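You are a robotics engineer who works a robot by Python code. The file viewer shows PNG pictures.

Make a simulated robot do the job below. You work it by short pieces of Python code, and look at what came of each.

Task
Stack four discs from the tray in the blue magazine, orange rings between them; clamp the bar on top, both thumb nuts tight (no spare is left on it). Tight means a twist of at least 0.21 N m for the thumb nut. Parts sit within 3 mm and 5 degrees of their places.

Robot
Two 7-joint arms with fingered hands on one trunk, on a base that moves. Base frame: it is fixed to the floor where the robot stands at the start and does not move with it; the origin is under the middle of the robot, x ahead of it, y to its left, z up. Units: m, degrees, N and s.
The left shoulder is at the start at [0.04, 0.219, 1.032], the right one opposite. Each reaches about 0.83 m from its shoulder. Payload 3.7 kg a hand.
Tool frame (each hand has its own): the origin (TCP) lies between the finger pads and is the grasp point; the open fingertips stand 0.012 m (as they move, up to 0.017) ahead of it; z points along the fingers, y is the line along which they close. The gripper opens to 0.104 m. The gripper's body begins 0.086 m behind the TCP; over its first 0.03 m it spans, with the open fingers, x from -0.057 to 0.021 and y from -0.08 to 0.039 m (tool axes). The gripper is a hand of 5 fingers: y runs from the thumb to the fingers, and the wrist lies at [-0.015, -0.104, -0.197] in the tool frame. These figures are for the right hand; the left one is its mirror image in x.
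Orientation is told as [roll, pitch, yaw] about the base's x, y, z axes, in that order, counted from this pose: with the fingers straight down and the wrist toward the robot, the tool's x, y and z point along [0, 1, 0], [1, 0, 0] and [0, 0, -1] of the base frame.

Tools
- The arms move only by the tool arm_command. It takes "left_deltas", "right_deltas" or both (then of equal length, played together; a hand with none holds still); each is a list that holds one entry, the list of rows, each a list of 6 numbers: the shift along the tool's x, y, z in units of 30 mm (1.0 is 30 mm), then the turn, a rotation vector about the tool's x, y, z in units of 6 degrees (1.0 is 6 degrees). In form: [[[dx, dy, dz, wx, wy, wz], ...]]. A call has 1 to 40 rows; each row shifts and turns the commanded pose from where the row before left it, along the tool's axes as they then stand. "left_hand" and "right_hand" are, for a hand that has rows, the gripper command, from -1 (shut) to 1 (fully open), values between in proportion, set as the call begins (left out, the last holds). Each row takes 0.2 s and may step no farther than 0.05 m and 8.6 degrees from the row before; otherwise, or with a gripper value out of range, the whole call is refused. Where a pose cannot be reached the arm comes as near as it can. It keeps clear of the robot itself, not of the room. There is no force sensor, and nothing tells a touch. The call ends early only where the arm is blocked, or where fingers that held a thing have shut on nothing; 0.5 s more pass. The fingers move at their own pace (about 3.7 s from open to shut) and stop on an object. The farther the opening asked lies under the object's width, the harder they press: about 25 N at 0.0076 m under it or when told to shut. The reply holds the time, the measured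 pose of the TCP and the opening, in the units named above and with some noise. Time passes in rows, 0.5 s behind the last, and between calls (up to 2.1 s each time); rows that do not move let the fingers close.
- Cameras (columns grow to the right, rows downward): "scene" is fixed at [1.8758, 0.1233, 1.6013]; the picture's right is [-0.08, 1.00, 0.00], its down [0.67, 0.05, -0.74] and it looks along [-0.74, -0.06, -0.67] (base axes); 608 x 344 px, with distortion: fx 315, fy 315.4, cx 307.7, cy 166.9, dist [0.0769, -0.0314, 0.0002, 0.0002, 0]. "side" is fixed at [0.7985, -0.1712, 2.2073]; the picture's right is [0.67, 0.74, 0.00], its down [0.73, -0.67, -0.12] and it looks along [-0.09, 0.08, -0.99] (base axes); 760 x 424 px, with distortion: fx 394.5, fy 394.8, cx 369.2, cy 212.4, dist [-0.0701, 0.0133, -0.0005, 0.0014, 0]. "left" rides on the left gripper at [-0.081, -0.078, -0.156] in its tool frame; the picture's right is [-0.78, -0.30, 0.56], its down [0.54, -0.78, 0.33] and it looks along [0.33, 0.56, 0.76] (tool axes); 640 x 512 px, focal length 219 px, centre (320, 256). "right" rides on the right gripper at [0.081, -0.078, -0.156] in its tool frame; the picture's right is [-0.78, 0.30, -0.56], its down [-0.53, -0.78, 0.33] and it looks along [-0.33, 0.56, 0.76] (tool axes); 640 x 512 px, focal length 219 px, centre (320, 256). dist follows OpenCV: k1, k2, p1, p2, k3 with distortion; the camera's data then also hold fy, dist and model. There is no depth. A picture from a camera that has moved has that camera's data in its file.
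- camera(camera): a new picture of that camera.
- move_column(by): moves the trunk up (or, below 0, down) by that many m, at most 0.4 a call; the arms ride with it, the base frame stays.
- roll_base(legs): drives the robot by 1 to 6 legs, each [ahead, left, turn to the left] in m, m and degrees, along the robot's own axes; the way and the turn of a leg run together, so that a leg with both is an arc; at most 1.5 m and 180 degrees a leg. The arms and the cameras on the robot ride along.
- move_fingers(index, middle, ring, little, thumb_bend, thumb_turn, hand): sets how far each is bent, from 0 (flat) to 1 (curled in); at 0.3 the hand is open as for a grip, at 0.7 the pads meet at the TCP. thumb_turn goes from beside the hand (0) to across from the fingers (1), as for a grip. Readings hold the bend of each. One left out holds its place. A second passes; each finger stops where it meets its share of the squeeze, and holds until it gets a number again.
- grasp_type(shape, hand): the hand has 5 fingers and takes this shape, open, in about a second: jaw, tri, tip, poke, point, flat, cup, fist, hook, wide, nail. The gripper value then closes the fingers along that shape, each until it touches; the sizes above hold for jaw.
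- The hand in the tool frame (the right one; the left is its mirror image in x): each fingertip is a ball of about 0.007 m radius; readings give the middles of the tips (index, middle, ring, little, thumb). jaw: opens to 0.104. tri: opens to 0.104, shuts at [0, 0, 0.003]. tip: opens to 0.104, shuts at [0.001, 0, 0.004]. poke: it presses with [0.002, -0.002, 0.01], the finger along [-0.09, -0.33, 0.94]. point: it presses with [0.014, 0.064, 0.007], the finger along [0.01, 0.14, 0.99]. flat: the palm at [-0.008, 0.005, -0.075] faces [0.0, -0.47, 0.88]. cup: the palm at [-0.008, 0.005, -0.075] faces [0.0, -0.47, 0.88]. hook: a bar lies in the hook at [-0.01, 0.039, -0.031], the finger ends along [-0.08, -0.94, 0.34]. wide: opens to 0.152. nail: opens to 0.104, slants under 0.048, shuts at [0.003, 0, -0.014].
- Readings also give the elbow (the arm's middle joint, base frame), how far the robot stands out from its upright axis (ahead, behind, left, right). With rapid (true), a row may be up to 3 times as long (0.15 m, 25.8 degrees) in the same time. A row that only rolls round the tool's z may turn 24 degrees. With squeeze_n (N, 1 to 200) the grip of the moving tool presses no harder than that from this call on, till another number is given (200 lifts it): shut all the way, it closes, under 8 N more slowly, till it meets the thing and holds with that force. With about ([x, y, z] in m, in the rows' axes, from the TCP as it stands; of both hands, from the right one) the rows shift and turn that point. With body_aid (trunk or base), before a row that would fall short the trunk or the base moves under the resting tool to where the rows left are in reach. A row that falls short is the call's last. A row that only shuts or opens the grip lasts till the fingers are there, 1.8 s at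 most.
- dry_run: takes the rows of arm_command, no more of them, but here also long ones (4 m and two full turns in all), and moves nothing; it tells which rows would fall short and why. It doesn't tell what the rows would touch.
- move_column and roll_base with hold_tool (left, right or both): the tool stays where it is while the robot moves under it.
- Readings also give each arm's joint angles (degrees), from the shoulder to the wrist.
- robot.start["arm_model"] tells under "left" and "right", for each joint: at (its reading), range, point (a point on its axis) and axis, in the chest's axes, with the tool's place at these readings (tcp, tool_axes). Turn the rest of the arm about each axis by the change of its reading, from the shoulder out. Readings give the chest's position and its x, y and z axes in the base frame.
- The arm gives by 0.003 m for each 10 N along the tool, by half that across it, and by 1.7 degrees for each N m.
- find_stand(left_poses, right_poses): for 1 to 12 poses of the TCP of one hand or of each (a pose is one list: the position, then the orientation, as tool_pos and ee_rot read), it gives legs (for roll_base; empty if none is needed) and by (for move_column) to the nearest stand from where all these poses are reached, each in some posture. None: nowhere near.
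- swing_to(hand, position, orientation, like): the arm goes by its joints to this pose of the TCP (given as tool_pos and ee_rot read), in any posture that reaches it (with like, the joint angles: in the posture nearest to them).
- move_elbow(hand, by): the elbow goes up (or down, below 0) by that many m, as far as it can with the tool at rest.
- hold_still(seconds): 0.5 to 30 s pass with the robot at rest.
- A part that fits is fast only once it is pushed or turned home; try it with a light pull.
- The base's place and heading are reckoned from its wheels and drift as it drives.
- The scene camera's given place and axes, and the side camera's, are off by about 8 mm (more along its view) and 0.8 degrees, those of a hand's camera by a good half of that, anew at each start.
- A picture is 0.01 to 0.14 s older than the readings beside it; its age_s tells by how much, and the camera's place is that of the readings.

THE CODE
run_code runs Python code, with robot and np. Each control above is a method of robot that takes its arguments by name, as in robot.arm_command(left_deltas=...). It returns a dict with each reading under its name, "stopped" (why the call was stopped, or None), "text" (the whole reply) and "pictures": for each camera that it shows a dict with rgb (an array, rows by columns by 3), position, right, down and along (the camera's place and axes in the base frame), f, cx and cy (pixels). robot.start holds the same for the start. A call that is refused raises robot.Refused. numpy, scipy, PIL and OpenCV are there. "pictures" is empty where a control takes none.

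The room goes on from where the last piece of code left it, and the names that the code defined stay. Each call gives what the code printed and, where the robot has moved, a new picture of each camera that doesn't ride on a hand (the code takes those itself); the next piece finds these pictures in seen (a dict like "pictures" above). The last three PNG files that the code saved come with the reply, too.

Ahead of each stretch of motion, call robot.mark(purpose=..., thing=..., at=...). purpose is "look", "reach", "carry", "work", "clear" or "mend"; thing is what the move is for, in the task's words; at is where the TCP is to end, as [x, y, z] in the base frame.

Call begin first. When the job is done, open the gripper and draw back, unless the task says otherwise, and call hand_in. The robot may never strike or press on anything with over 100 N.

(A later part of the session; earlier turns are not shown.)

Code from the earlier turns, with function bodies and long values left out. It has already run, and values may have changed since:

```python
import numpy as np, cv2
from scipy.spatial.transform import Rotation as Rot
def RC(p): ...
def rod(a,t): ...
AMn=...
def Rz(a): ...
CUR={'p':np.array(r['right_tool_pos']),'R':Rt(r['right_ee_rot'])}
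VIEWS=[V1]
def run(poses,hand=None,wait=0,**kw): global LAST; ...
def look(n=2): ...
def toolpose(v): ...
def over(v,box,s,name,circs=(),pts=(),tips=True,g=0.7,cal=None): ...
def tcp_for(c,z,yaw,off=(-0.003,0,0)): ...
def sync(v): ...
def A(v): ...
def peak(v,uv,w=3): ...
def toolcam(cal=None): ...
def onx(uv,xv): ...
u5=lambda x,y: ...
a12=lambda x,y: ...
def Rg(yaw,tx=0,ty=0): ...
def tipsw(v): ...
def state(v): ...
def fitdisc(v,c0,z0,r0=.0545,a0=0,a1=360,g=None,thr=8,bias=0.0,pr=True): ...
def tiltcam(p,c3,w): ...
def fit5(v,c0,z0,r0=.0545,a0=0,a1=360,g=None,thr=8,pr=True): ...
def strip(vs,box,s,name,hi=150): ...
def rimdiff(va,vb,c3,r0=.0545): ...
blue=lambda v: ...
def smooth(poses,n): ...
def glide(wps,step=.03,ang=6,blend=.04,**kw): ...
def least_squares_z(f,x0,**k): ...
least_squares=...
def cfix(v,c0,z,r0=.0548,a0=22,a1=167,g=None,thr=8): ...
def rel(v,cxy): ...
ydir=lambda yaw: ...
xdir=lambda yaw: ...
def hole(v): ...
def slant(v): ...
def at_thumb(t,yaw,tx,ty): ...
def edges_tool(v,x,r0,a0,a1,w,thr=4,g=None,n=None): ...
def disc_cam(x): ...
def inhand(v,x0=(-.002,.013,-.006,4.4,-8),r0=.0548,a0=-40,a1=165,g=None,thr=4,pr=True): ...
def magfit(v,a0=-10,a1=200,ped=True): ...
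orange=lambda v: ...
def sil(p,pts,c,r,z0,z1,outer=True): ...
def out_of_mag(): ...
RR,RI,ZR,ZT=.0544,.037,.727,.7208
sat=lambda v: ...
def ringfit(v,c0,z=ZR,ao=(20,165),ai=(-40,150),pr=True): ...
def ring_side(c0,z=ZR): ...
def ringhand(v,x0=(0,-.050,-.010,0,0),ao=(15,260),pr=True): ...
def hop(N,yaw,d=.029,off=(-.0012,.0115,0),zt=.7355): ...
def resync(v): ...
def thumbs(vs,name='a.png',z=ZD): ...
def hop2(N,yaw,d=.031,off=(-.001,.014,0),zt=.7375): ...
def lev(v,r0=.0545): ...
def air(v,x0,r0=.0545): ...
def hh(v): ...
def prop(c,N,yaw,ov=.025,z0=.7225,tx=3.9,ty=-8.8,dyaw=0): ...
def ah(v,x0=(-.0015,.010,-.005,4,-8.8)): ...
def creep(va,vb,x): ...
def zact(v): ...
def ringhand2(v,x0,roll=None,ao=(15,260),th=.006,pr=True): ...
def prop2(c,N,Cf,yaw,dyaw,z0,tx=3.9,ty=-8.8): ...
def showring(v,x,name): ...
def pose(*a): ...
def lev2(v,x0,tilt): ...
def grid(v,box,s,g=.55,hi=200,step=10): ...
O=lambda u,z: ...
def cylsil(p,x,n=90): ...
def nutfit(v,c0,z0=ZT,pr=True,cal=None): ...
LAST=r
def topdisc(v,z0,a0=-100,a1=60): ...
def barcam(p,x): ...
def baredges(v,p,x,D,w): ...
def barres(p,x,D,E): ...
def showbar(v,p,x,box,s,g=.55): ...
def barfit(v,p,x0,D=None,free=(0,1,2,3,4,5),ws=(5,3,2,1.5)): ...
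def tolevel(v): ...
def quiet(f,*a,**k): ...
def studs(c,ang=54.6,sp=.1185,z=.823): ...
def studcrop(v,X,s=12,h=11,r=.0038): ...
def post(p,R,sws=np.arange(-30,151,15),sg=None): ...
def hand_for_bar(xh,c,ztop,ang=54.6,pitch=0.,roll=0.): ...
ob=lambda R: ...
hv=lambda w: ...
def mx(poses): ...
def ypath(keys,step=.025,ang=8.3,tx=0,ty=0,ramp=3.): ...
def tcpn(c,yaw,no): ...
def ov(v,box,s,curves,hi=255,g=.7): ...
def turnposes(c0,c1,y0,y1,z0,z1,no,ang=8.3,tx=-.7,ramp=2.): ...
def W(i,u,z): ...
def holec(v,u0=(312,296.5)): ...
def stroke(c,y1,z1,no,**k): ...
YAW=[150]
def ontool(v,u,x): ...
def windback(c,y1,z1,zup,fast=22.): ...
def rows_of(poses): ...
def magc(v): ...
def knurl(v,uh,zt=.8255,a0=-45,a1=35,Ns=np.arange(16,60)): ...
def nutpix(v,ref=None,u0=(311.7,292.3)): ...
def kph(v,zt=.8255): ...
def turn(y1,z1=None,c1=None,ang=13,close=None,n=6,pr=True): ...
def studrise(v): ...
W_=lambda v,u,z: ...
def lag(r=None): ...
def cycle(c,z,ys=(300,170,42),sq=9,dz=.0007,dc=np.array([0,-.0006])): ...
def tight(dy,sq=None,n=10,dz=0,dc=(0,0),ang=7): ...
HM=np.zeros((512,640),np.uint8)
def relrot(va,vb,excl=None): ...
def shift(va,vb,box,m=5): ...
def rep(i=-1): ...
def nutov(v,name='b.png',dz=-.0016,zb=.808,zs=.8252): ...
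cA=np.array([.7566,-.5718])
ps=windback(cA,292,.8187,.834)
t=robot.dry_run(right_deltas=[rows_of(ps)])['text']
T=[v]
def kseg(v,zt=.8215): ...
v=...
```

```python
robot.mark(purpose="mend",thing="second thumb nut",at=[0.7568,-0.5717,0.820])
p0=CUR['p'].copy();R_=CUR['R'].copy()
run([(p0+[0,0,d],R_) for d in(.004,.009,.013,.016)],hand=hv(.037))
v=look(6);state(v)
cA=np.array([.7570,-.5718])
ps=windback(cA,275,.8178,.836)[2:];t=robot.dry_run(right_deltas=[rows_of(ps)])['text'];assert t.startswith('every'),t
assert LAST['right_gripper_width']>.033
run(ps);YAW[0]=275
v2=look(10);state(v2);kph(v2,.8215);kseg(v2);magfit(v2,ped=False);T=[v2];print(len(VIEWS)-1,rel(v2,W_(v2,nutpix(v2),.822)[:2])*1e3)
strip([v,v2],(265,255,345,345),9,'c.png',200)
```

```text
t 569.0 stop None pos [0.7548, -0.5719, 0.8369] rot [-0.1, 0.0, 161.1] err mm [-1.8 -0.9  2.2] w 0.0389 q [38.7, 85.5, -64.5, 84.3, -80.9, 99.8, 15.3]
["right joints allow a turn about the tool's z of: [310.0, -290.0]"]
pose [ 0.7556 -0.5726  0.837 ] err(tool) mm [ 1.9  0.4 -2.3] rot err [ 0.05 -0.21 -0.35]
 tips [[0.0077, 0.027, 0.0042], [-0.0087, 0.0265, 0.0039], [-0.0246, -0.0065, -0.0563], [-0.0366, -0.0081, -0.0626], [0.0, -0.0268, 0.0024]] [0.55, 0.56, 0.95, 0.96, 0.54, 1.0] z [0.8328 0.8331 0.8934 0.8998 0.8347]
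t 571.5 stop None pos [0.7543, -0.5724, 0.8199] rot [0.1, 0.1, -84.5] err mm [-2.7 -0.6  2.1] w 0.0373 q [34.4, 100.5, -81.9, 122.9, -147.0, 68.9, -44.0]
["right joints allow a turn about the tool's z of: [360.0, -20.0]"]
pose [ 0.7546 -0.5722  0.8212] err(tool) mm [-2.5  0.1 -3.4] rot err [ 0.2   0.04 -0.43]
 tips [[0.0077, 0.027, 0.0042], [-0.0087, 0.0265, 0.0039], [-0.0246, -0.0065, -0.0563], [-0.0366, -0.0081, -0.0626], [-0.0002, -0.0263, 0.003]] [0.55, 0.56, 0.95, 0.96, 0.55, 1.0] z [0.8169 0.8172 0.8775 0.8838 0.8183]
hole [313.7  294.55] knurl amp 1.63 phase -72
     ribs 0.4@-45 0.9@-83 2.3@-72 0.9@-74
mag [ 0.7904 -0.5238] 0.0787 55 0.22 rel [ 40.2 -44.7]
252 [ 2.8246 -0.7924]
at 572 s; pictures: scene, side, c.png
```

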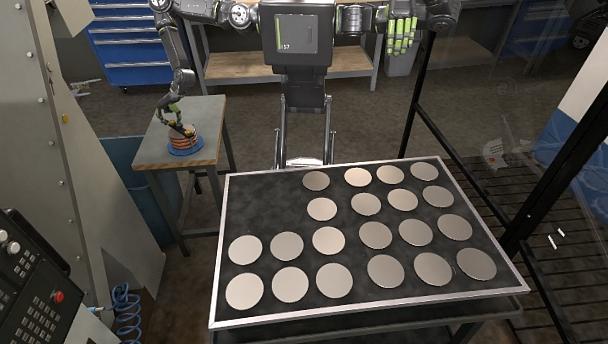

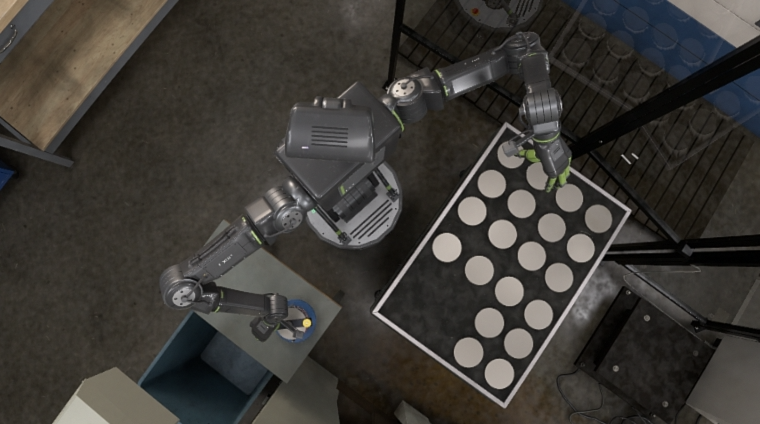

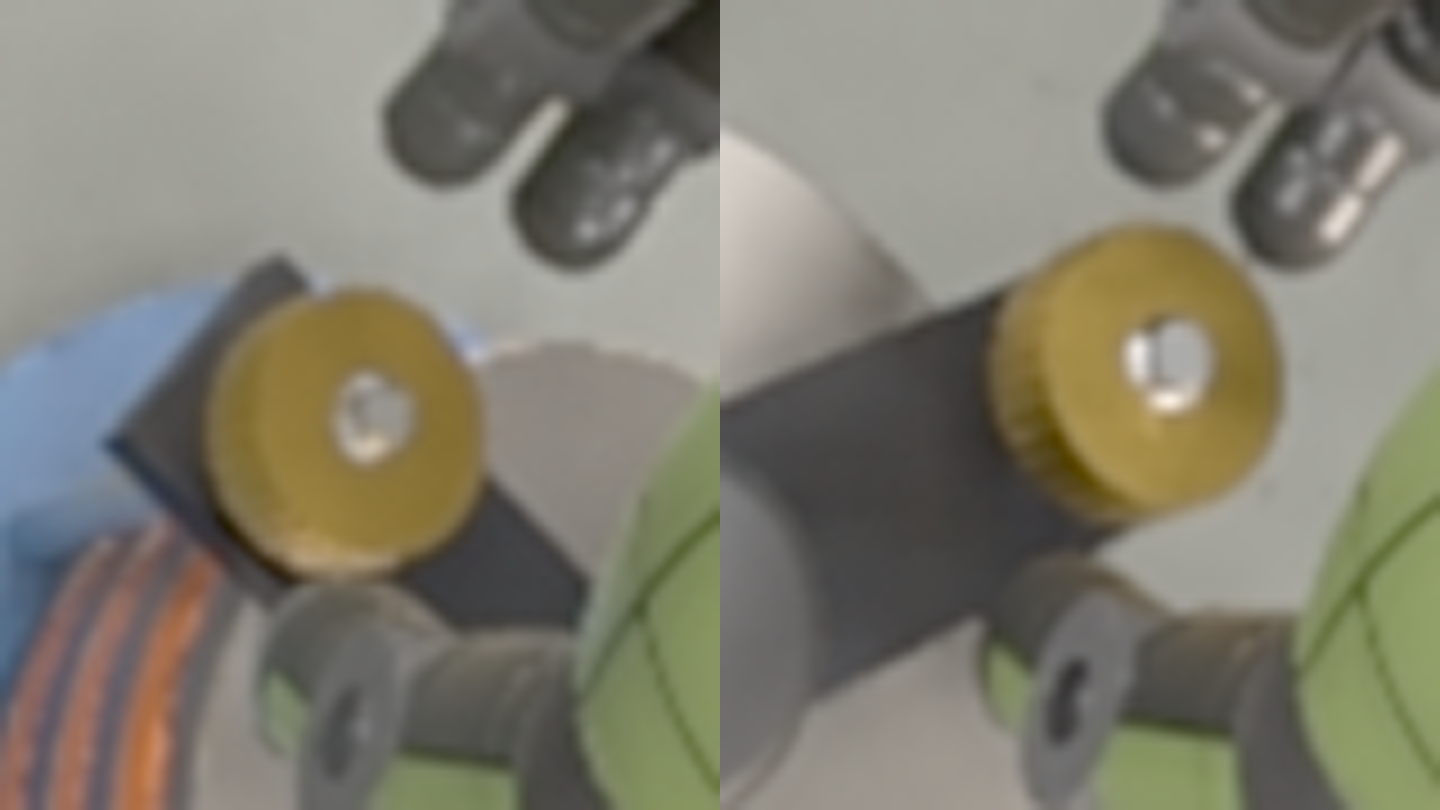

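```python
robot.mark(purpose="work",thing="second thumb nut",at=[0.7568,-0.5717,0.820])
q=CUR['p']+.0022*xdir(275)+[0,0,-.0009]
run([(q,CUR['R'])]*2,hand=-1,wait=3,squeeze_n=25)
v=look(10);state(v);kph(v,.8215);kseg(v);T.append(v);print(len(VIEWS)-1)
for k in range(3):
    v=tight(4);kseg(v)
    if lag()<-2.5 or LAST['right_gripper_width']<.012: break
strip(T[-4:],(285,265,340,340),7,'c.png',200)
```

```text
t 573.7 stop None pos [0.7581, -0.5722, 0.8202] rot [0.2, 0.1, -84.6] err mm [-1.1 -0.6  3.3] w 0.0181 q [34.4, 100.2, -81.6, 122.6, -146.8, 69.0, -44.1]
["right joints allow a turn about the tool's z of: [360.0, -180.0]"]
pose [ 0.7579 -0.5721  0.8206] err(tool) mm [-1.4  0.4 -3.7] rot err [ 0.12  0.1  -0.49]
 tips [[0.0089, 0.0154, 0.0033], [-0.0094, 0.0156, 0.0033], [-0.025, -0.0062, -0.0658], [-0.0368, -0.0056, -0.0704], [-0.0003, -0.0187, 0.0032]] [0.64, 0.64, 1.0, 1.0, 0.61, 1.0] z [0.8173 0.8172 0.8864 0.8909 0.8174]
hole [316.7  295.55] knurl amp 1.8 phase -158
     ribs 0.6@-152 1.8@-153 1.0@-175 0.3@-135
253
t 574.7 stop None pos [0.7584, -0.5722, 0.8198] rot [0.2, 0.1, -88.5] err mm [-0.8 -0.6  2.9] w 0.017 q [34.9, 99.0, -80.7, 122.0, -144.2, 71.9, -42.5]
["right joints allow a turn about the tool's z of: [360.0, -30.0]"]
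pose [ 0.7582 -0.573   0.8206] err(tool) mm [-1.   1.4 -3.7] rot err [ 0.06  0.06 -0.41]
 tips [[0.0074, 0.014, 0.0044], [-0.0094, 0.0156, 0.0033], [-0.0245, -0.0046, -0.0649], [-0.0368, -0.0056, -0.0704], [-0.0018, -0.0186, 0.002]] [0.64, 0.63, 1.0, 1.0, 0.62, 1.0] z [0.8162 0.8173 0.8855 0.891  0.8186]
254 yaw 271 lag 0.8
hole [317.575 296.175] knurl amp 1.3 phase -140
     ribs 0.5@-62 1.1@-131 1.5@-155 0.2@143
t 575.4 stop None pos [0.7587, -0.5714, 0.8191] rot [-0.1, 0.0, -92.5] err mm [-0.5  0.2  2.2] w 0.017 q [35.4, 97.8, -79.8, 121.1, -141.6, 74.7, -40.7]
["right joints allow a turn about the tool's z of: [360.0, -30.0]"]
pose [ 0.7604 -0.5725  0.8198] err(tool) mm [ 1.2  0.8 -2.9] rot err [-0.09  0.06 -0.45]
 tips [[0.0073, 0.0128, 0.0043], [-0.0096, 0.0169, 0.0037], [-0.0245, -0.0046, -0.0649], [-0.0368, -0.0056, -0.0704], [-0.0006, -0.0172, 0.0023]] [0.65, 0.63, 1.0, 1.0, 0.61, 1.0] z [0.8156 0.8162 0.8847 0.8902 0.8175]
255 yaw 267 lag -0.5
hole [318.825 296.55 ] knurl amp 1.89 phase -159
     ribs 0.3@-136 1.0@-152 2.7@-163 0.8@82
t 575.9 stop None pos [0.7592, -0.5715, 0.8192] rot [0.4, 0.3, -96.1] err mm [0.  0.1 2.3] w 0.017 q [35.9, 97.1, -79.3, 120.4, -139.4, 76.3, -38.8]
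["right joints allow a turn about the tool's z of: [360.0, -40.0]"]
pose [ 0.761  -0.5738  0.8211] err(tool) mm [ 2.   2.  -4.2] rot err [ 0.22  0.31 -0.88]
 tips [[0.0073, 0.0128, 0.0043], [-0.0096, 0.0169, 0.0037], [-0.0245, -0.0046, -0.0649], [-0.0368, -0.0056, -0.0704], [-0.0006, -0.0172, 0.0023]] [0.65, 0.63, 1.0, 1.0, 0.61, 1.0] z [0.8168 0.8172 0.8858 0.8913 0.8188]
256 yaw 263 lag -0.5
hole [319.2   296.675] knurl amp 1.21 phase -180
     ribs 0.8@-66 0.9@-151 1.4@152 0.5@-138
at 576 s; pictures: scene, side, c.png
```

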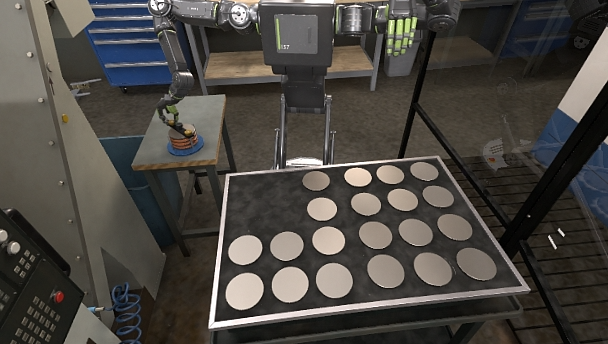

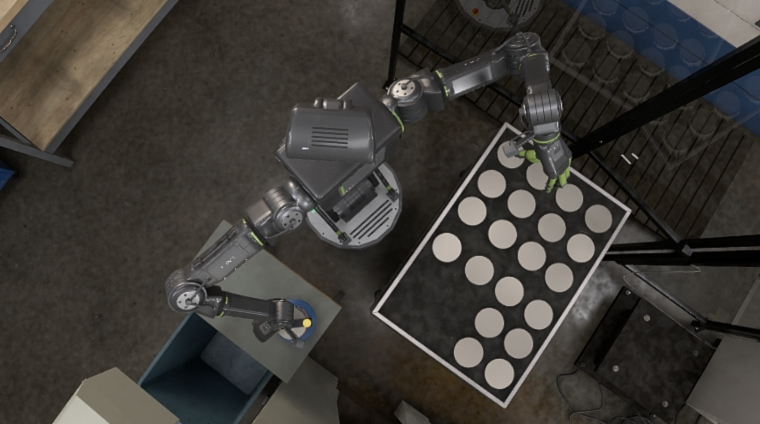

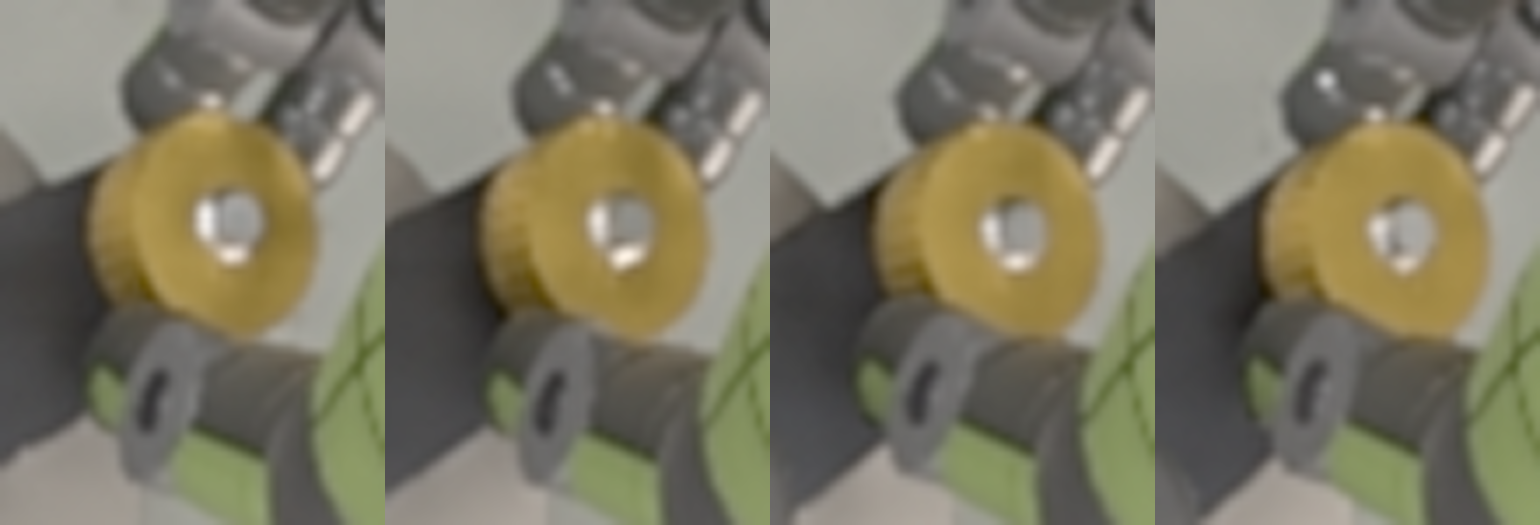

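```python
def spring(va,vb,zt=.822,mc=np.array([.7908,-.5238]),pr=True):
    """small rigid move of the hand between two views, from features with modelled depth; tool axes"""
    pa=A(va);Pa,Ra=toolpose(va);Rc,C=RC(pa);M=Rc@Ra;c=Ra.T@(C-Pa)
    K=np.array([[pa['f'],0,pa['cx']],[0,pa['f'],pa['cy']],[0,0,1.]]);Ki=np.linalg.inv(K)
    def prep(w):
        g=np.log(w['rgb'].mean(2)+10).astype(np.float32);return np.clip(128+200*(g-cv2.GaussianBlur(g,(0,0),5)),0,255).astype(np.uint8)
    ga,gb=prep(va),prep(vb);ok=cv2.erode(1-HM,np.ones((31,31)),borderValue=0)
    u=cv2.goodFeaturesToTrack(ga,900,.003,6,mask=ok);lk=dict(winSize=(15,15),maxLevel=2,criteria=(3,50,.001))
    u2,st,_=cv2.calcOpticalFlowPyrLK(ga,gb,u,None,**lk);u3,s2,_=cv2.calcOpticalFlowPyrLK(gb,ga,u2,None,**lk)
    k=(st[:,0]>0)&(np.linalg.norm(u3-u,axis=2)[:,0]<.15);u=u[k,0].astype(float);u2=u2[k,0].astype(float)
    da=np.c_[u,np.ones(len(u))]@Ki.T@M;da/=np.linalg.norm(da,axis=1)[:,None];dw_=da@Ra.T;dn=np.maximum(-dw_[:,2],1e-3)
    hit=lambda z:C[:2]+dw_[:,:2]*((C[2]-z)/dn)[:,None]
    w0=np.maximum(dn/C[2],.5);sg=np.full(len(u),.6)
    TB=np.array([(.327,-.479),(.397,-.808),(.940,-.698),(.871,-.367)],np.float32)
    on=np.array([cv2.pointPolygonTest(TB,(float(a),float(b)),True)>-.004 for a,b in hit(ZT)]);w0[on]=(dn/(C[2]-ZT-.003))[on];sg[on]=.15
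    st_=np.min([np.linalg.norm(hit(z)-mc,axis=1) for z in(.74,.76,.78,.8,.82)],0)<.075;w0[st_]=(dn/(C[2]-.80))[st_];sg[st_]=.5
    def pj(D):
        q=D@M.T@K.T;return q[:,:2]/q[:,2:]
    ua,ub=nutpix(va),nutpix(vb);Xn=Ra.T@(W_(va,ua,zt)-Pa)
    def res(x):
        Rr=Rot.from_rotvec(np.radians(x[:3])).as_matrix();t=x[3:]*1e-3+Rr@c-c
        f=lambda w:pj((da-w[:,None]*t)@Rr)
        e=u2-f(w0);J=f(w0+1)-f(w0);dw=(e*J).sum(1)/((J*J).sum(1)+(.12/sg)**2)
        return np.r_[((e-dw[:,None]*J)/.12).ravel(),dw/sg,np.repeat((pj(((Xn-c-t)@Rr)[None])[0]-ub)/1.5,100)]
    x0=np.r_[0,0,0,(Ra.T@(W_(va,ua,zt)-W_(va,ub,zt)))*1e3]
    x=least_squares(res,x0,loss='soft_l1').x;s=least_squares(res,x,loss='cauchy')
    if pr: print('rot deg',s.x[:3].round(2),'shift mm',s.x[3:].round(1),'(nut only',x0[3:].round(1),')',len(u),on.sum(),(np.median(np.abs(s.fun[:2*len(u)]))*.12).round(3),'dq',(np.array(vb['rd']['right_joint angles'])-va['rd']['right_joint angles']).round(1),'dchest',((np.array(vb['rd']['chest position'])-va['rd']['chest position'])*1e3).round(1))
    return s.x
for a,b in((188,189),(220,221),(183,184),(180,181),(229,230),(210,211),(252,253)): print(a,b,end=' ');spring(VIEWS[a],VIEWS[b])
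def jac(v):
    m=AMn['right'];q=np.array(v['rd']['right_joint angles']);R=np.eye(3);t=np.zeros(3);ax=[];pt=[]
    for i in range(7):
        a=R@m['ax'][i];p=R@m['pt'][i]+t;ax.append(a);pt.append(p);Q=rod(a,np.radians(q[i]-m['at'][i]));R=Q@R;t=Q@(t-p)+p
    P=R@m['tcp']+t;Rw=R@m['R']
    return np.array([np.r_[Rw.T@a,Rw.T@np.cross(a,P-p)] for a,p in zip(ax,pt)]).T
for i in(188,220,256): print(i);print(jac(VIEWS[i]).round(2))
```

```text
188 189 rot deg [ 0.07  0.42 -0.69] shift mm [ 8.4 -0.   0.8] (nut only [ 8.3 -0.5 -0.1] ) 667 37 0.068 dq [-0.1 -0.2 -0.2  0.4 -0.2  0.4 -0.2] dchest [-0.7  4.2  0.2]
220 221 rot deg [-0.08  0.25  0.35] shift mm [2.7 1.3 0.1] (nut only [ 2.5  1.5 -0. ] ) 741 71 0.043 dq [-0.1  0.1 -0.1 -0.1  0.1 -0.2  0.3] dchest [-1.5  0.6  0.2]
183 184 rot deg [0.11 0.17 0.29] shift mm [ 0.4 -0.  -1.7] (nut only [-0.4  0.3 -0. ] ) 761 59 0.057 dq [ 0.   0.4  0.   0.4  0.2  0.  -0.1] dchest [ 2.  -1.6 -0.4]
180 181 rot deg [-0.1   0.16  0.15] shift mm [-0.5  0.5  0.9] (nut only [ 0.1  0.2 -0. ] ) 662 29 0.06 dq [ 0.  -0.1  0.  -0.1  0.   0.1  0.1] dchest [ 0.  -0.1  0. ]
229 230 rot deg [0.04 0.08 0.08] shift mm [-0.3 -0.7 -2.1] (nut only [-0.9  0.2  0. ] ) 732 79 0.046 dq [-0.6  0.4  0.7  0.5 -0.5  0.1  0.4] dchest [-0.3 -2.2 -0.2]
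210 211 rot deg [-0.04 -0.01 -0.05] shift mm [-1.  -0.3 -0.3] (nut only [-1.1 -0.1  0. ] ) 702 89 0.064 dq [ 0.1 -0.1  0.   0.   0.   0.2  0.1] dchest [-0.1 -0.1  0. ]
252 253 rot deg [-0.02  0.11 -0.  ] shift mm [3.1 0.2 0.3] (nut only [ 3.  -0.6  0. ] ) 490 76 0.037 dq [ 0.  -0.3  0.3 -0.3  0.2  0.1 -0.1] dchest [0.2 0.6 1.8]
188
[[-0.79  0.57 -0.74 -0.4  -0.31  0.07  0.  ]
 [-0.61 -0.74 -0.65  0.63  0.59  0.8   0.6 ]
 [ 0.01  0.34 -0.17 -0.67  0.74 -0.6   0.8 ]
 [-0.23 -0.3  -0.23  0.44  0.04  0.22  0.04]
 [ 0.3  -0.33  0.34  0.23  0.07 -0.02  0.01]
 [-0.26 -0.21 -0.27 -0.05 -0.04 -0.   -0.01]]
220
[[ 0.57  0.7   0.45 -0.2  -0.81 -0.59  0.  ]
 [-0.82  0.48 -0.87 -0.32 -0.48  0.65  0.6 ]
 [-0.01  0.52  0.2  -0.93  0.34 -0.49  0.8 ]
 [-0.31  0.35 -0.25 -0.14 -0.13  0.18  0.04]
 [-0.21 -0.3  -0.18  0.26  0.16  0.11  0.01]
 [-0.26 -0.19 -0.23 -0.06 -0.08 -0.07 -0.01]]
256
[[ 0.1  -0.81  0.03  0.69  0.61 -0.78  0.  ]
 [ 0.99  0.09  0.99 -0.1  -0.46 -0.5   0.6 ]
 [-0.    0.58 -0.1  -0.72  0.64  0.38  0.8 ]
 [ 0.37 -0.14  0.4  -0.05 -0.16 -0.14  0.04]
 [-0.04  0.43 -0.04 -0.41 -0.11  0.16  0.01]
 [-0.19 -0.27 -0.21  0.01  0.07 -0.07 -0.01]]
at 576 s; pictures: none, as the robot has not moved
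```

```python
for k in range(3):
    v=tight(3,dc=-.0016*xdir(YAW[0])[:2]);kseg(v)
    if lag()<-2.5 or LAST['right_gripper_width']<.012: break
strip(T[-4:],(285,265,340,340),7,'c.png',200)
```

```text
t 576.6 stop None pos [0.7606, -0.5726, 0.8187] rot [0.5, 0.0, -99.1] err mm [ 3.  -1.2  1.8] w 0.017 q [36.2, 96.4, -78.8, 119.9, -137.9, 78.1, -36.9]
["right joints allow a turn about the tool's z of: [360.0, -40.0]"]
pose [ 0.7611 -0.574   0.8199] err(tool) mm [ 3.9  2.  -3. ] rot err [ 0.04  0.58 -0.9 ]
 tips [[0.0073, 0.0128, 0.0043], [-0.0096, 0.0169, 0.0037], [-0.0245, -0.0046, -0.0649], [-0.0368, -0.0056, -0.0704], [-0.0012, -0.0175, 0.0015]] [0.65, 0.62, 1.0, 1.0, 0.62, 1.0] z [0.8157 0.8161 0.8846 0.89   0.8184]
257 yaw 260 lag 0.1
hole [319.7   296.675] knurl amp 1.89 phase 177
     ribs 0.2@-158 1.9@-173 1.8@144 0.5@-82
t 577.4 stop None pos [0.7596, -0.5735, 0.8192] rot [0.4, 0.2, -102.4] err mm [ 3.6 -2.4  2.3] w 0.0168 q [36.5, 95.8, -78.3, 119.2, -135.7, 79.6, -35.4]
["right joints allow a turn about the tool's z of: [360.0, -40.0]"]
pose [ 0.7602 -0.5738  0.821 ] err(tool) mm [ 4.6  1.7 -4.1] rot err [ 0.2   0.44 -0.56]
 tips [[0.0088, 0.0143, 0.0044], [-0.0113, 0.016, 0.0028], [-0.0245, -0.0046, -0.0649], [-0.0368, -0.0056, -0.0704], [0.0, -0.0179, 0.0017]] [0.64, 0.63, 1.0, 1.0, 0.62, 1.0] z [0.8166 0.8181 0.8857 0.8911 0.8194]
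258 yaw 257 lag -1.2
hole [318.825 296.55 ] knurl amp 2.18 phase 166
     ribs 0.8@-173 1.6@-180 2.6@149 0.7@-65
t 578.0 stop None pos [0.7561, -0.572, 0.8202] rot [0.4, 0.1, -105.3] err mm [ 1.6 -1.2  3.3] w 0.0166 q [36.7, 95.2, -78.0, 118.7, -134.0, 81.1, -33.9]
["right joints allow a turn about the tool's z of: [360.0, -40.0]"]
pose [ 0.7569 -0.5738  0.8214] err(tool) mm [ 3.2  2.3 -4.5] rot err [ 0.04  0.22 -0.61]
 tips [[0.0091, 0.0147, 0.0035], [-0.009, 0.0148, 0.0027], [-0.0245, -0.0046, -0.0649], [-0.0368, -0.0056, -0.0704], [0.001, -0.018, 0.0021]] [0.63, 0.65, 1.0, 1.0, 0.61, 1.0] z [0.818  0.8187 0.8862 0.8917 0.8193]
259 yaw 254 lag -0.9
hole [316.075 295.3  ] knurl amp 2.45 phase -153
     ribs 0.6@-131 2.2@-118 3.5@155 0.4@-139
at 578 s; pictures: scene, side, c.png
```

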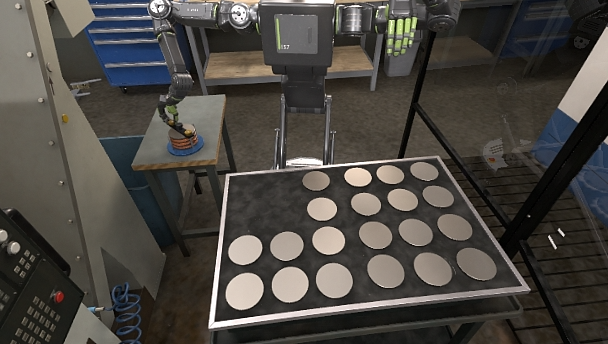

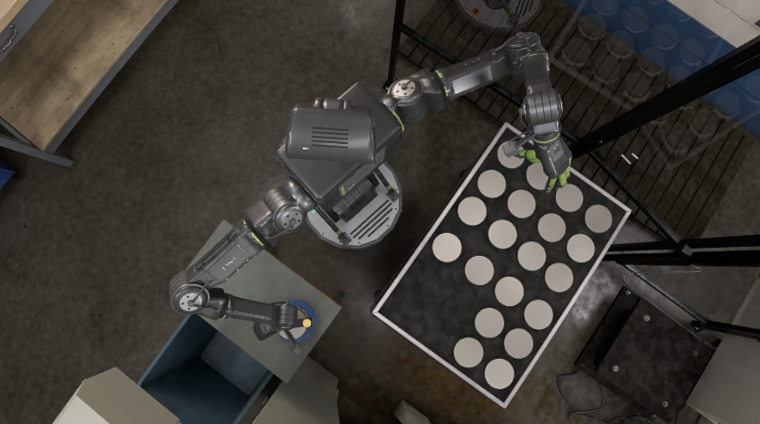

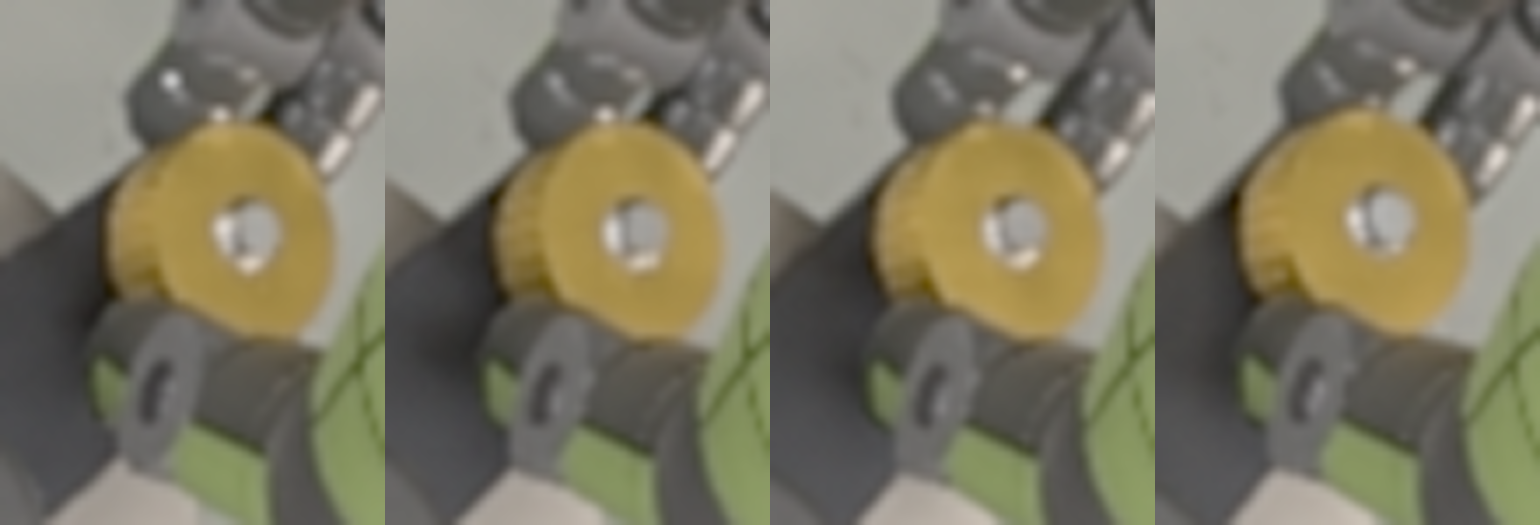

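```python
for k in range(2):
    v=tight(3.5,dc=-.0003*xdir(YAW[0])[:2]-.001*ydir(YAW[0])[:2],dz=-.0004);kseg(v)
    if lag()<-2.5 or LAST['right_gripper_width']<.012: break
strip(T[-3:],(285,265,340,340),8,'c.png',200)
```

```text
t 578.5 stop None pos [0.7564, -0.5717, 0.8202] rot [0.6, 0.0, -108.7] err mm [ 1.9 -2.   3.7] w 0.0167 q [37.0, 94.5, -77.4, 117.9, -132.2, 82.8, -31.8]
["right joints allow a turn about the tool's z of: [360.0, -50.0]"]
pose [ 0.7578 -0.5724  0.8203] err(tool) mm [ 4.1  1.4 -3.7] rot err [ 0.11  0.71 -0.77]
 tips [[0.0091, 0.0147, 0.0035], [-0.0091, 0.016, 0.0033], [-0.0245, -0.0046, -0.0649], [-0.0368, -0.0056, -0.0704], [0.0, -0.0177, 0.0017]] [0.63, 0.64, 1.0, 1.0, 0.62, 1.0] z [0.8169 0.8168 0.8849 0.8902 0.8186]
260 yaw 250.5 lag 0.0
hole [316.325 295.05 ] knurl amp 2.02 phase -135
     ribs 0.6@-140 1.7@-129 2.7@-150 0.5@-100
t 579.2 stop None pos [0.7565, -0.5719, 0.8202] rot [0.3, 0.0, -112.4] err mm [ 2.  -3.2  4.1] w 0.0164 q [37.5, 93.5, -76.8, 116.7, -129.7, 84.9, -30.2]
["right joints allow a turn about the tool's z of: [360.0, -50.0]"]
pose [ 0.7578 -0.5717  0.8196] err(tool) mm [ 4.2  1.5 -3.5] rot err [ 0.02  0.25 -0.56]
 tips [[0.0077, 0.0154, 0.004], [-0.0083, 0.016, 0.0048], [-0.0245, -0.0046, -0.0649], [-0.0368, -0.0056, -0.0704], [-0.0008, -0.0181, 0.0019]] [0.63, 0.63, 1.0, 1.0, 0.62, 1.0] z [0.8156 0.8148 0.8844 0.8899 0.8177]
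261 yaw 247.0 lag 0.5
hole [316.45 295.3 ] knurl amp 2.16 phase -115
     ribs 0.3@-120 2.2@-102 2.2@-157 0.2@-110
at 579 s; pictures: scene, side, c.png
```

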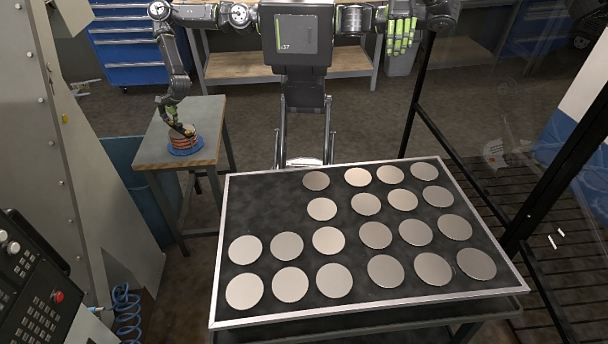

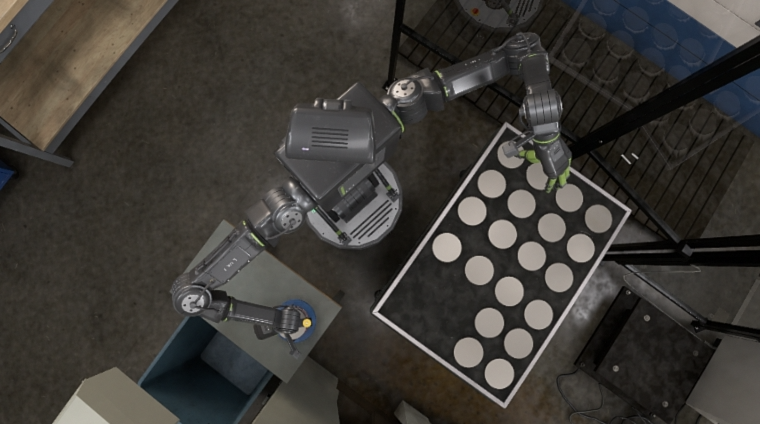

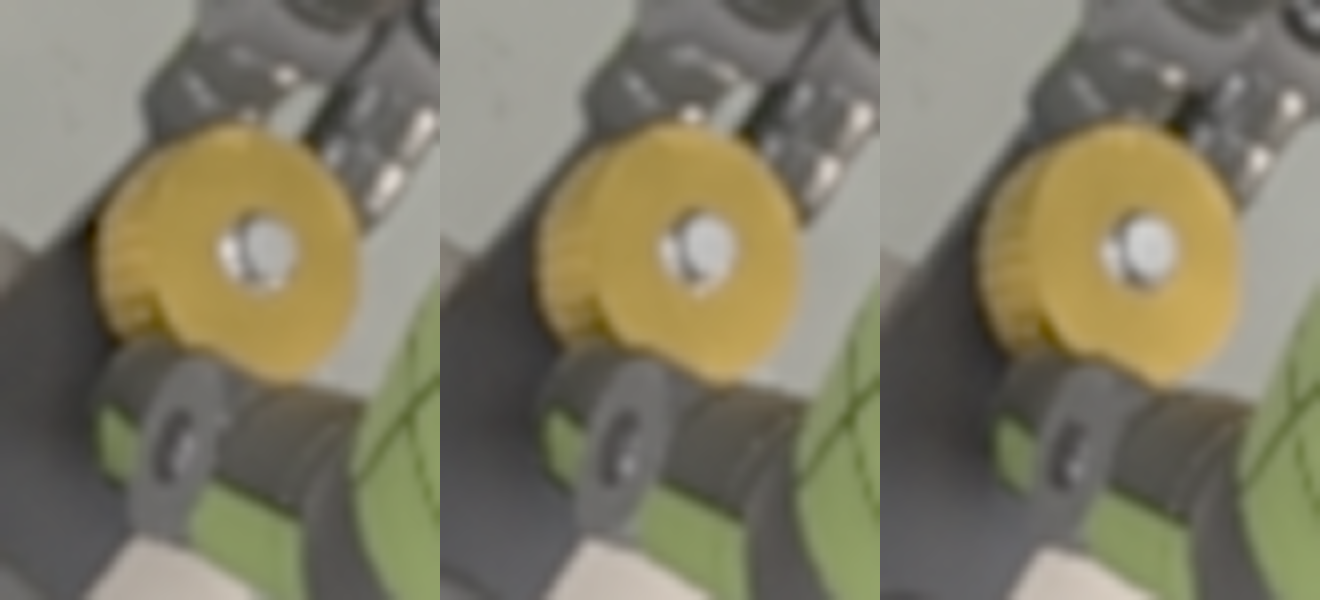

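```python
robot.mark(purpose="clear",thing="second thumb nut",at=[0.757,-0.572,0.82])
vp=v
run([(CUR['p']+.004*xdir(YAW[0])+.0025*ydir(YAW[0])+[0,0,.0008],CUR['R'])],hand=hv(.035),wait=2)
v=look(10);state(v);print(len(VIEWS)-1);kph(v,.8215);kseg(v);magfit(v,ped=False)
spring(vp,v);print(jac(v).round(2))
tot=np.zeros(6)
for i in range(252,262):
    x,n,e=relrot(VIEWS[i],VIEWS[i+1]);tot+=x;print(i+1,x[:3].round(2),n,round(e,2),'sum z',tot[2].round(2))
strip([vp,v],(265,255,345,355),9,'c.png',200)
```

```text
t 580.9 stop None pos [0.7556, -0.5717, 0.8201] rot [0.0, 0.1, -113.0] err mm [-1.6  0.9  3.2] w 0.0361 q [37.6, 93.2, -76.7, 116.0, -129.0, 84.8, -30.5]
["right joints allow a turn about the tool's z of: [360.0, -50.0]"]
pose [ 0.7555 -0.5731  0.8203] err(tool) mm [-1.3  1.2 -3.4] rot err [ 0.28 -0.1   0.01]
 tips [[0.0092, 0.0241, 0.0039], [-0.0085, 0.0252, 0.0039], [-0.0243, -0.0059, -0.0566], [-0.0373, -0.0083, -0.0629], [0.0, -0.0257, 0.0027]] [0.56, 0.56, 0.95, 0.97, 0.55, 1.0] z [0.8162 0.8163 0.8769 0.8833 0.8177]
262
hole [315.2 295.8] knurl amp 2.43 phase -148
     ribs 0.5@-95 2.4@-131 2.7@175 0.4@154
mag [ 0.7907 -0.5237] 0.0782 62 0.16 rel [ 13.  -59.3]
rot deg [ 0.15 -0.34  1.03] shift mm [-1.   1.   0.1] (nut only [-1.  1. -0.] ) 578 88 0.048 dq [ 0.1 -0.3  0.1 -0.7  0.7 -0.1 -0.3] dchest [-1.7  1.9  0.8]
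[[ 0.39 -0.73  0.35  0.58  0.51 -0.86  0.  ]
 [ 0.92  0.31  0.93 -0.26 -0.63 -0.41  0.6 ]
 [-0.    0.61 -0.05 -0.77  0.59  0.31  0.8 ]
 [ 0.34 -0.02  0.36 -0.15 -0.19 -0.11  0.04]
 [-0.14  0.46 -0.15 -0.35 -0.09  0.17  0.01]
 [-0.19 -0.26 -0.2   0.01  0.06 -0.08 -0.01]]
253 [-0.01  0.11  0.01] 510 0.04 sum z 0.01
254 [-0.1  -0.24 -0.11] 305 0.07 sum z -0.1
255 [-0.11  0.08 -0.55] 344 0.07 sum z -0.65
256 [ 0.23  0.33 -0.7 ] 320 0.05 sum z -1.35
257 [-0.17  0.06  0.43] 338 0.05 sum z -0.91
258 [0.17 0.12 0.6 ] 368 0.04 sum z -0.31
259 [-0.3 -0.1 -0.6] 436 0.05 sum z -0.91
260 [ 0.22  0.19 -0.1 ] 372 0.05 sum z -1.01
261 [-0.15 -0.24  0.24] 375 0.07 sum z -0.77
262 [ 0.16 -0.35  1.03] 530 0.05 sum z 0.26
at 581 s; pictures: scene, side, c.png
```

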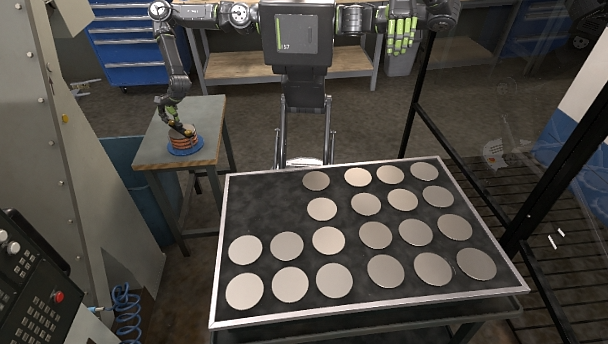

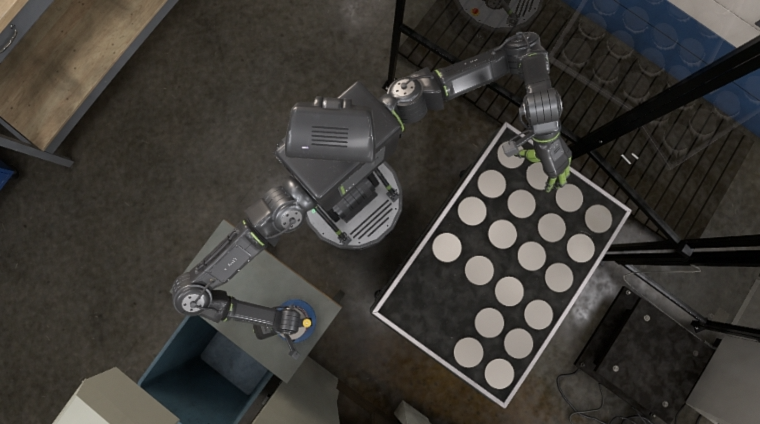

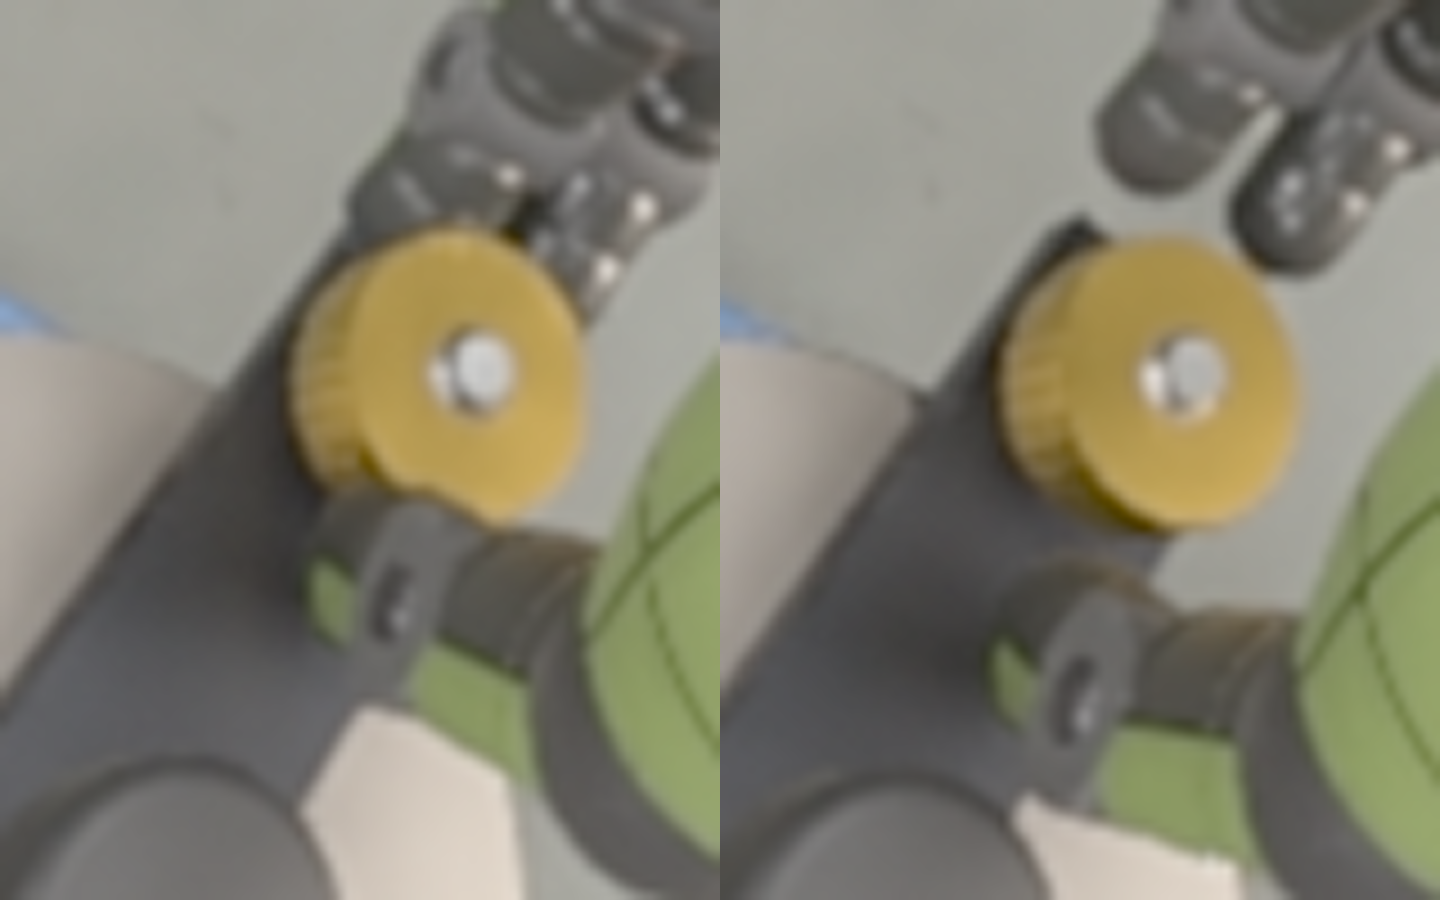

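```python
tot=np.zeros(6)
for i in range(207,221):
    x,n,e=relrot(VIEWS[i],VIEWS[i+1]);tot+=x;w=VIEWS[i+1];P,R=toolpose(w);er=R.T@((P+w['rd']['right_tool_pos'])/2-w['cmd'][0])*1e3
    print(i+1,x[:3].round(2),round(e,2),'sum',tot[:3].round(2),'err',er.round(1))
tot=np.zeros(6)
for i in range(243,251):
    x,n,e=relrot(VIEWS[i],VIEWS[i+1]);tot+=x;w=VIEWS[i+1];P,R=toolpose(w);er=R.T@((P+w['rd']['right_tool_pos'])/2-w['cmd'][0])*1e3
    print(i+1,x[:3].round(2),round(e,2),'sum',tot[:3].round(2),'err',er.round(1))
```

```text
208 [-0.11  0.1   0.19] 0.03 sum [-0.11  0.1   0.19] err [-1.2 -0.5  0.3]
209 [-0.3   0.07 -0.51] 0.07 sum [-0.41  0.17 -0.31] err [ 0.  -0.3 -0.6]
210 [ 0.3  -0.02  0.05] 0.07 sum [-0.11  0.16 -0.26] err [0.  0.6 0.3]
211 [-0.04 -0.01 -0.06] 0.05 sum [-0.15  0.14 -0.33] err [ 1.8 -0.6 -0. ]
212 [-0.33  0.3  -0.15] 0.06 sum [-0.48  0.44 -0.48] err [ 3.6 -1.3 -0.2]
213 [ 0.46  0.08 -0.61] 0.05 sum [-0.02  0.52 -1.09] err [ 3.6 -1.2  0.5]
214 [-0.15 -0.36  0.46] 0.06 sum [-0.17  0.16 -0.63] err [-1.3 -0.4  0.2]
215 [ 0.12 -0.26 -0.04] 0.08 sum [-0.05 -0.1  -0.67] err [-2.6 -0.6 -0.3]
216 [-0.11  0.03  0.07] 0.08 sum [-0.15 -0.07 -0.6 ] err [-3.6 -1.3  0.6]
217 [-0.08  0.03 -0.03] 0.08 sum [-0.23 -0.04 -0.63] err [-1.3 -1.2  0.1]
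218 [0.37 0.06 0.15] 0.08 sum [ 0.14  0.02 -0.48] err [-1.5 -1.3  0.1]
219 [-0.37 -0.04 -0.39] 0.06 sum [-0.23 -0.02 -0.87] err [-3.  -1.  -0.6]
220 [ 0.25 -0.1   0.24] 0.07 sum [ 0.01 -0.12 -0.63] err [-1.9 -1.7 -0.5]
221 [-0.12  0.31  0.28] 0.14 sum [-0.1   0.19 -0.35] err [-0.1  0.4  0.4]
244 [ 0.17 -0.04  0.06] 0.05 sum [ 0.17 -0.04  0.06] err [-1.3 -0.2 -1.9]
245 [-0.15  0.12 -0.14] 0.04 sum [ 0.01  0.08 -0.08] err [-1.6 -0.2 -2.2]
246 [ 0.35 -0.14 -0.32] 0.04 sum [ 0.37 -0.07 -0.4 ] err [-1.5 -0.1 -2.6]
247 [-0.33  0.05 -0.01] 0.06 sum [ 0.04 -0.01 -0.41] err [-1.8 -0.1 -2.2]
248 [ 0.1  -0.19 -0.49] 0.08 sum [ 0.14 -0.21 -0.91] err [-2.7  0.4 -3.1]
249 [ 0.15  0.02 -0.38] 0.07 sum [ 0.29 -0.19 -1.29] err [-1.9  0.1 -2.1]
250 [-0.65  0.54  1.31] 0.07 sum [-0.36  0.35  0.02] err [ 1.9  7.2 -1.6]
251 [ 0.73 -0.17 -0.14] 0.07 sum [ 0.37  0.18 -0.12] err [ 1.6  0.9 -2.3]
at 581 s; pictures: none, as the robot has not moved
```

```python
robot.mark(purpose="reach",thing="first thumb nut",at=[0.826,-0.475,0.82])
p0=CUR['p'].copy();cB2=np.array([.8268,-.4757])
ps=ypath([(*p0,247),(p0[0]+.001,p0[1]+.001,.848,240),(.792,-.524,.862,205),(*(cB2-.001),.848,172),(*cB2,.8198,166)],step=.018)
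print(len(ps),mx(ps));t=robot.dry_run(right_deltas=[rows_of(ps)])['text'];assert t.startswith('every'),t
run(ps,hand=hv(.039));YAW[0]=166
v=look(10);state(v);kph(v,.8215);kseg(v);magfit(v,ped=False);T=[v];print(len(VIEWS)-1,rel(v,W_(v,nutpix(v),.822)[:2])*1e3)
strip([VIEWS[207],v],(265,255,345,345),9,'c.png',180)
```

```text
18 (np.float64(13.71688296154693), np.float64(6.38872944))
t 585.4 stop None pos [0.8264, -0.4763, 0.8238] rot [-0.3, 0.1, 166.2] err mm [-0.4 -0.6  4. ] w 0.0388 q [43.6, 70.4, -61.7, 87.3, -86.1, 105.8, 28.6]
["right joints allow a turn about the tool's z of: [300.0, -150.0]"]
pose [ 0.8258 -0.4765  0.8242] err(tool) mm [ 1.   0.7 -4.4] rot err [ 0.06 -0.41 -0.09]
 tips [[0.009, 0.0276, 0.0044], [-0.009, 0.0271, 0.0043], [-0.0253, -0.0071, -0.0552], [-0.0359, -0.008, -0.0623], [0.0002, -0.0267, 0.0034]] [0.55, 0.55, 0.95, 0.96, 0.55, 1.0] z [0.8197 0.8199 0.8796 0.8868 0.8208]
hole [314.2  296.05] knurl amp 1.89 phase 69
     ribs 0.7@98 2.0@79 1.6@34 0.1@-99
mag [ 0.7911 -0.5236] 0.079 57 0.17 rel [54.  22.4]
263 [ 0.3865 -0.2776]
at 585 s; pictures: scene, side, c.png
```

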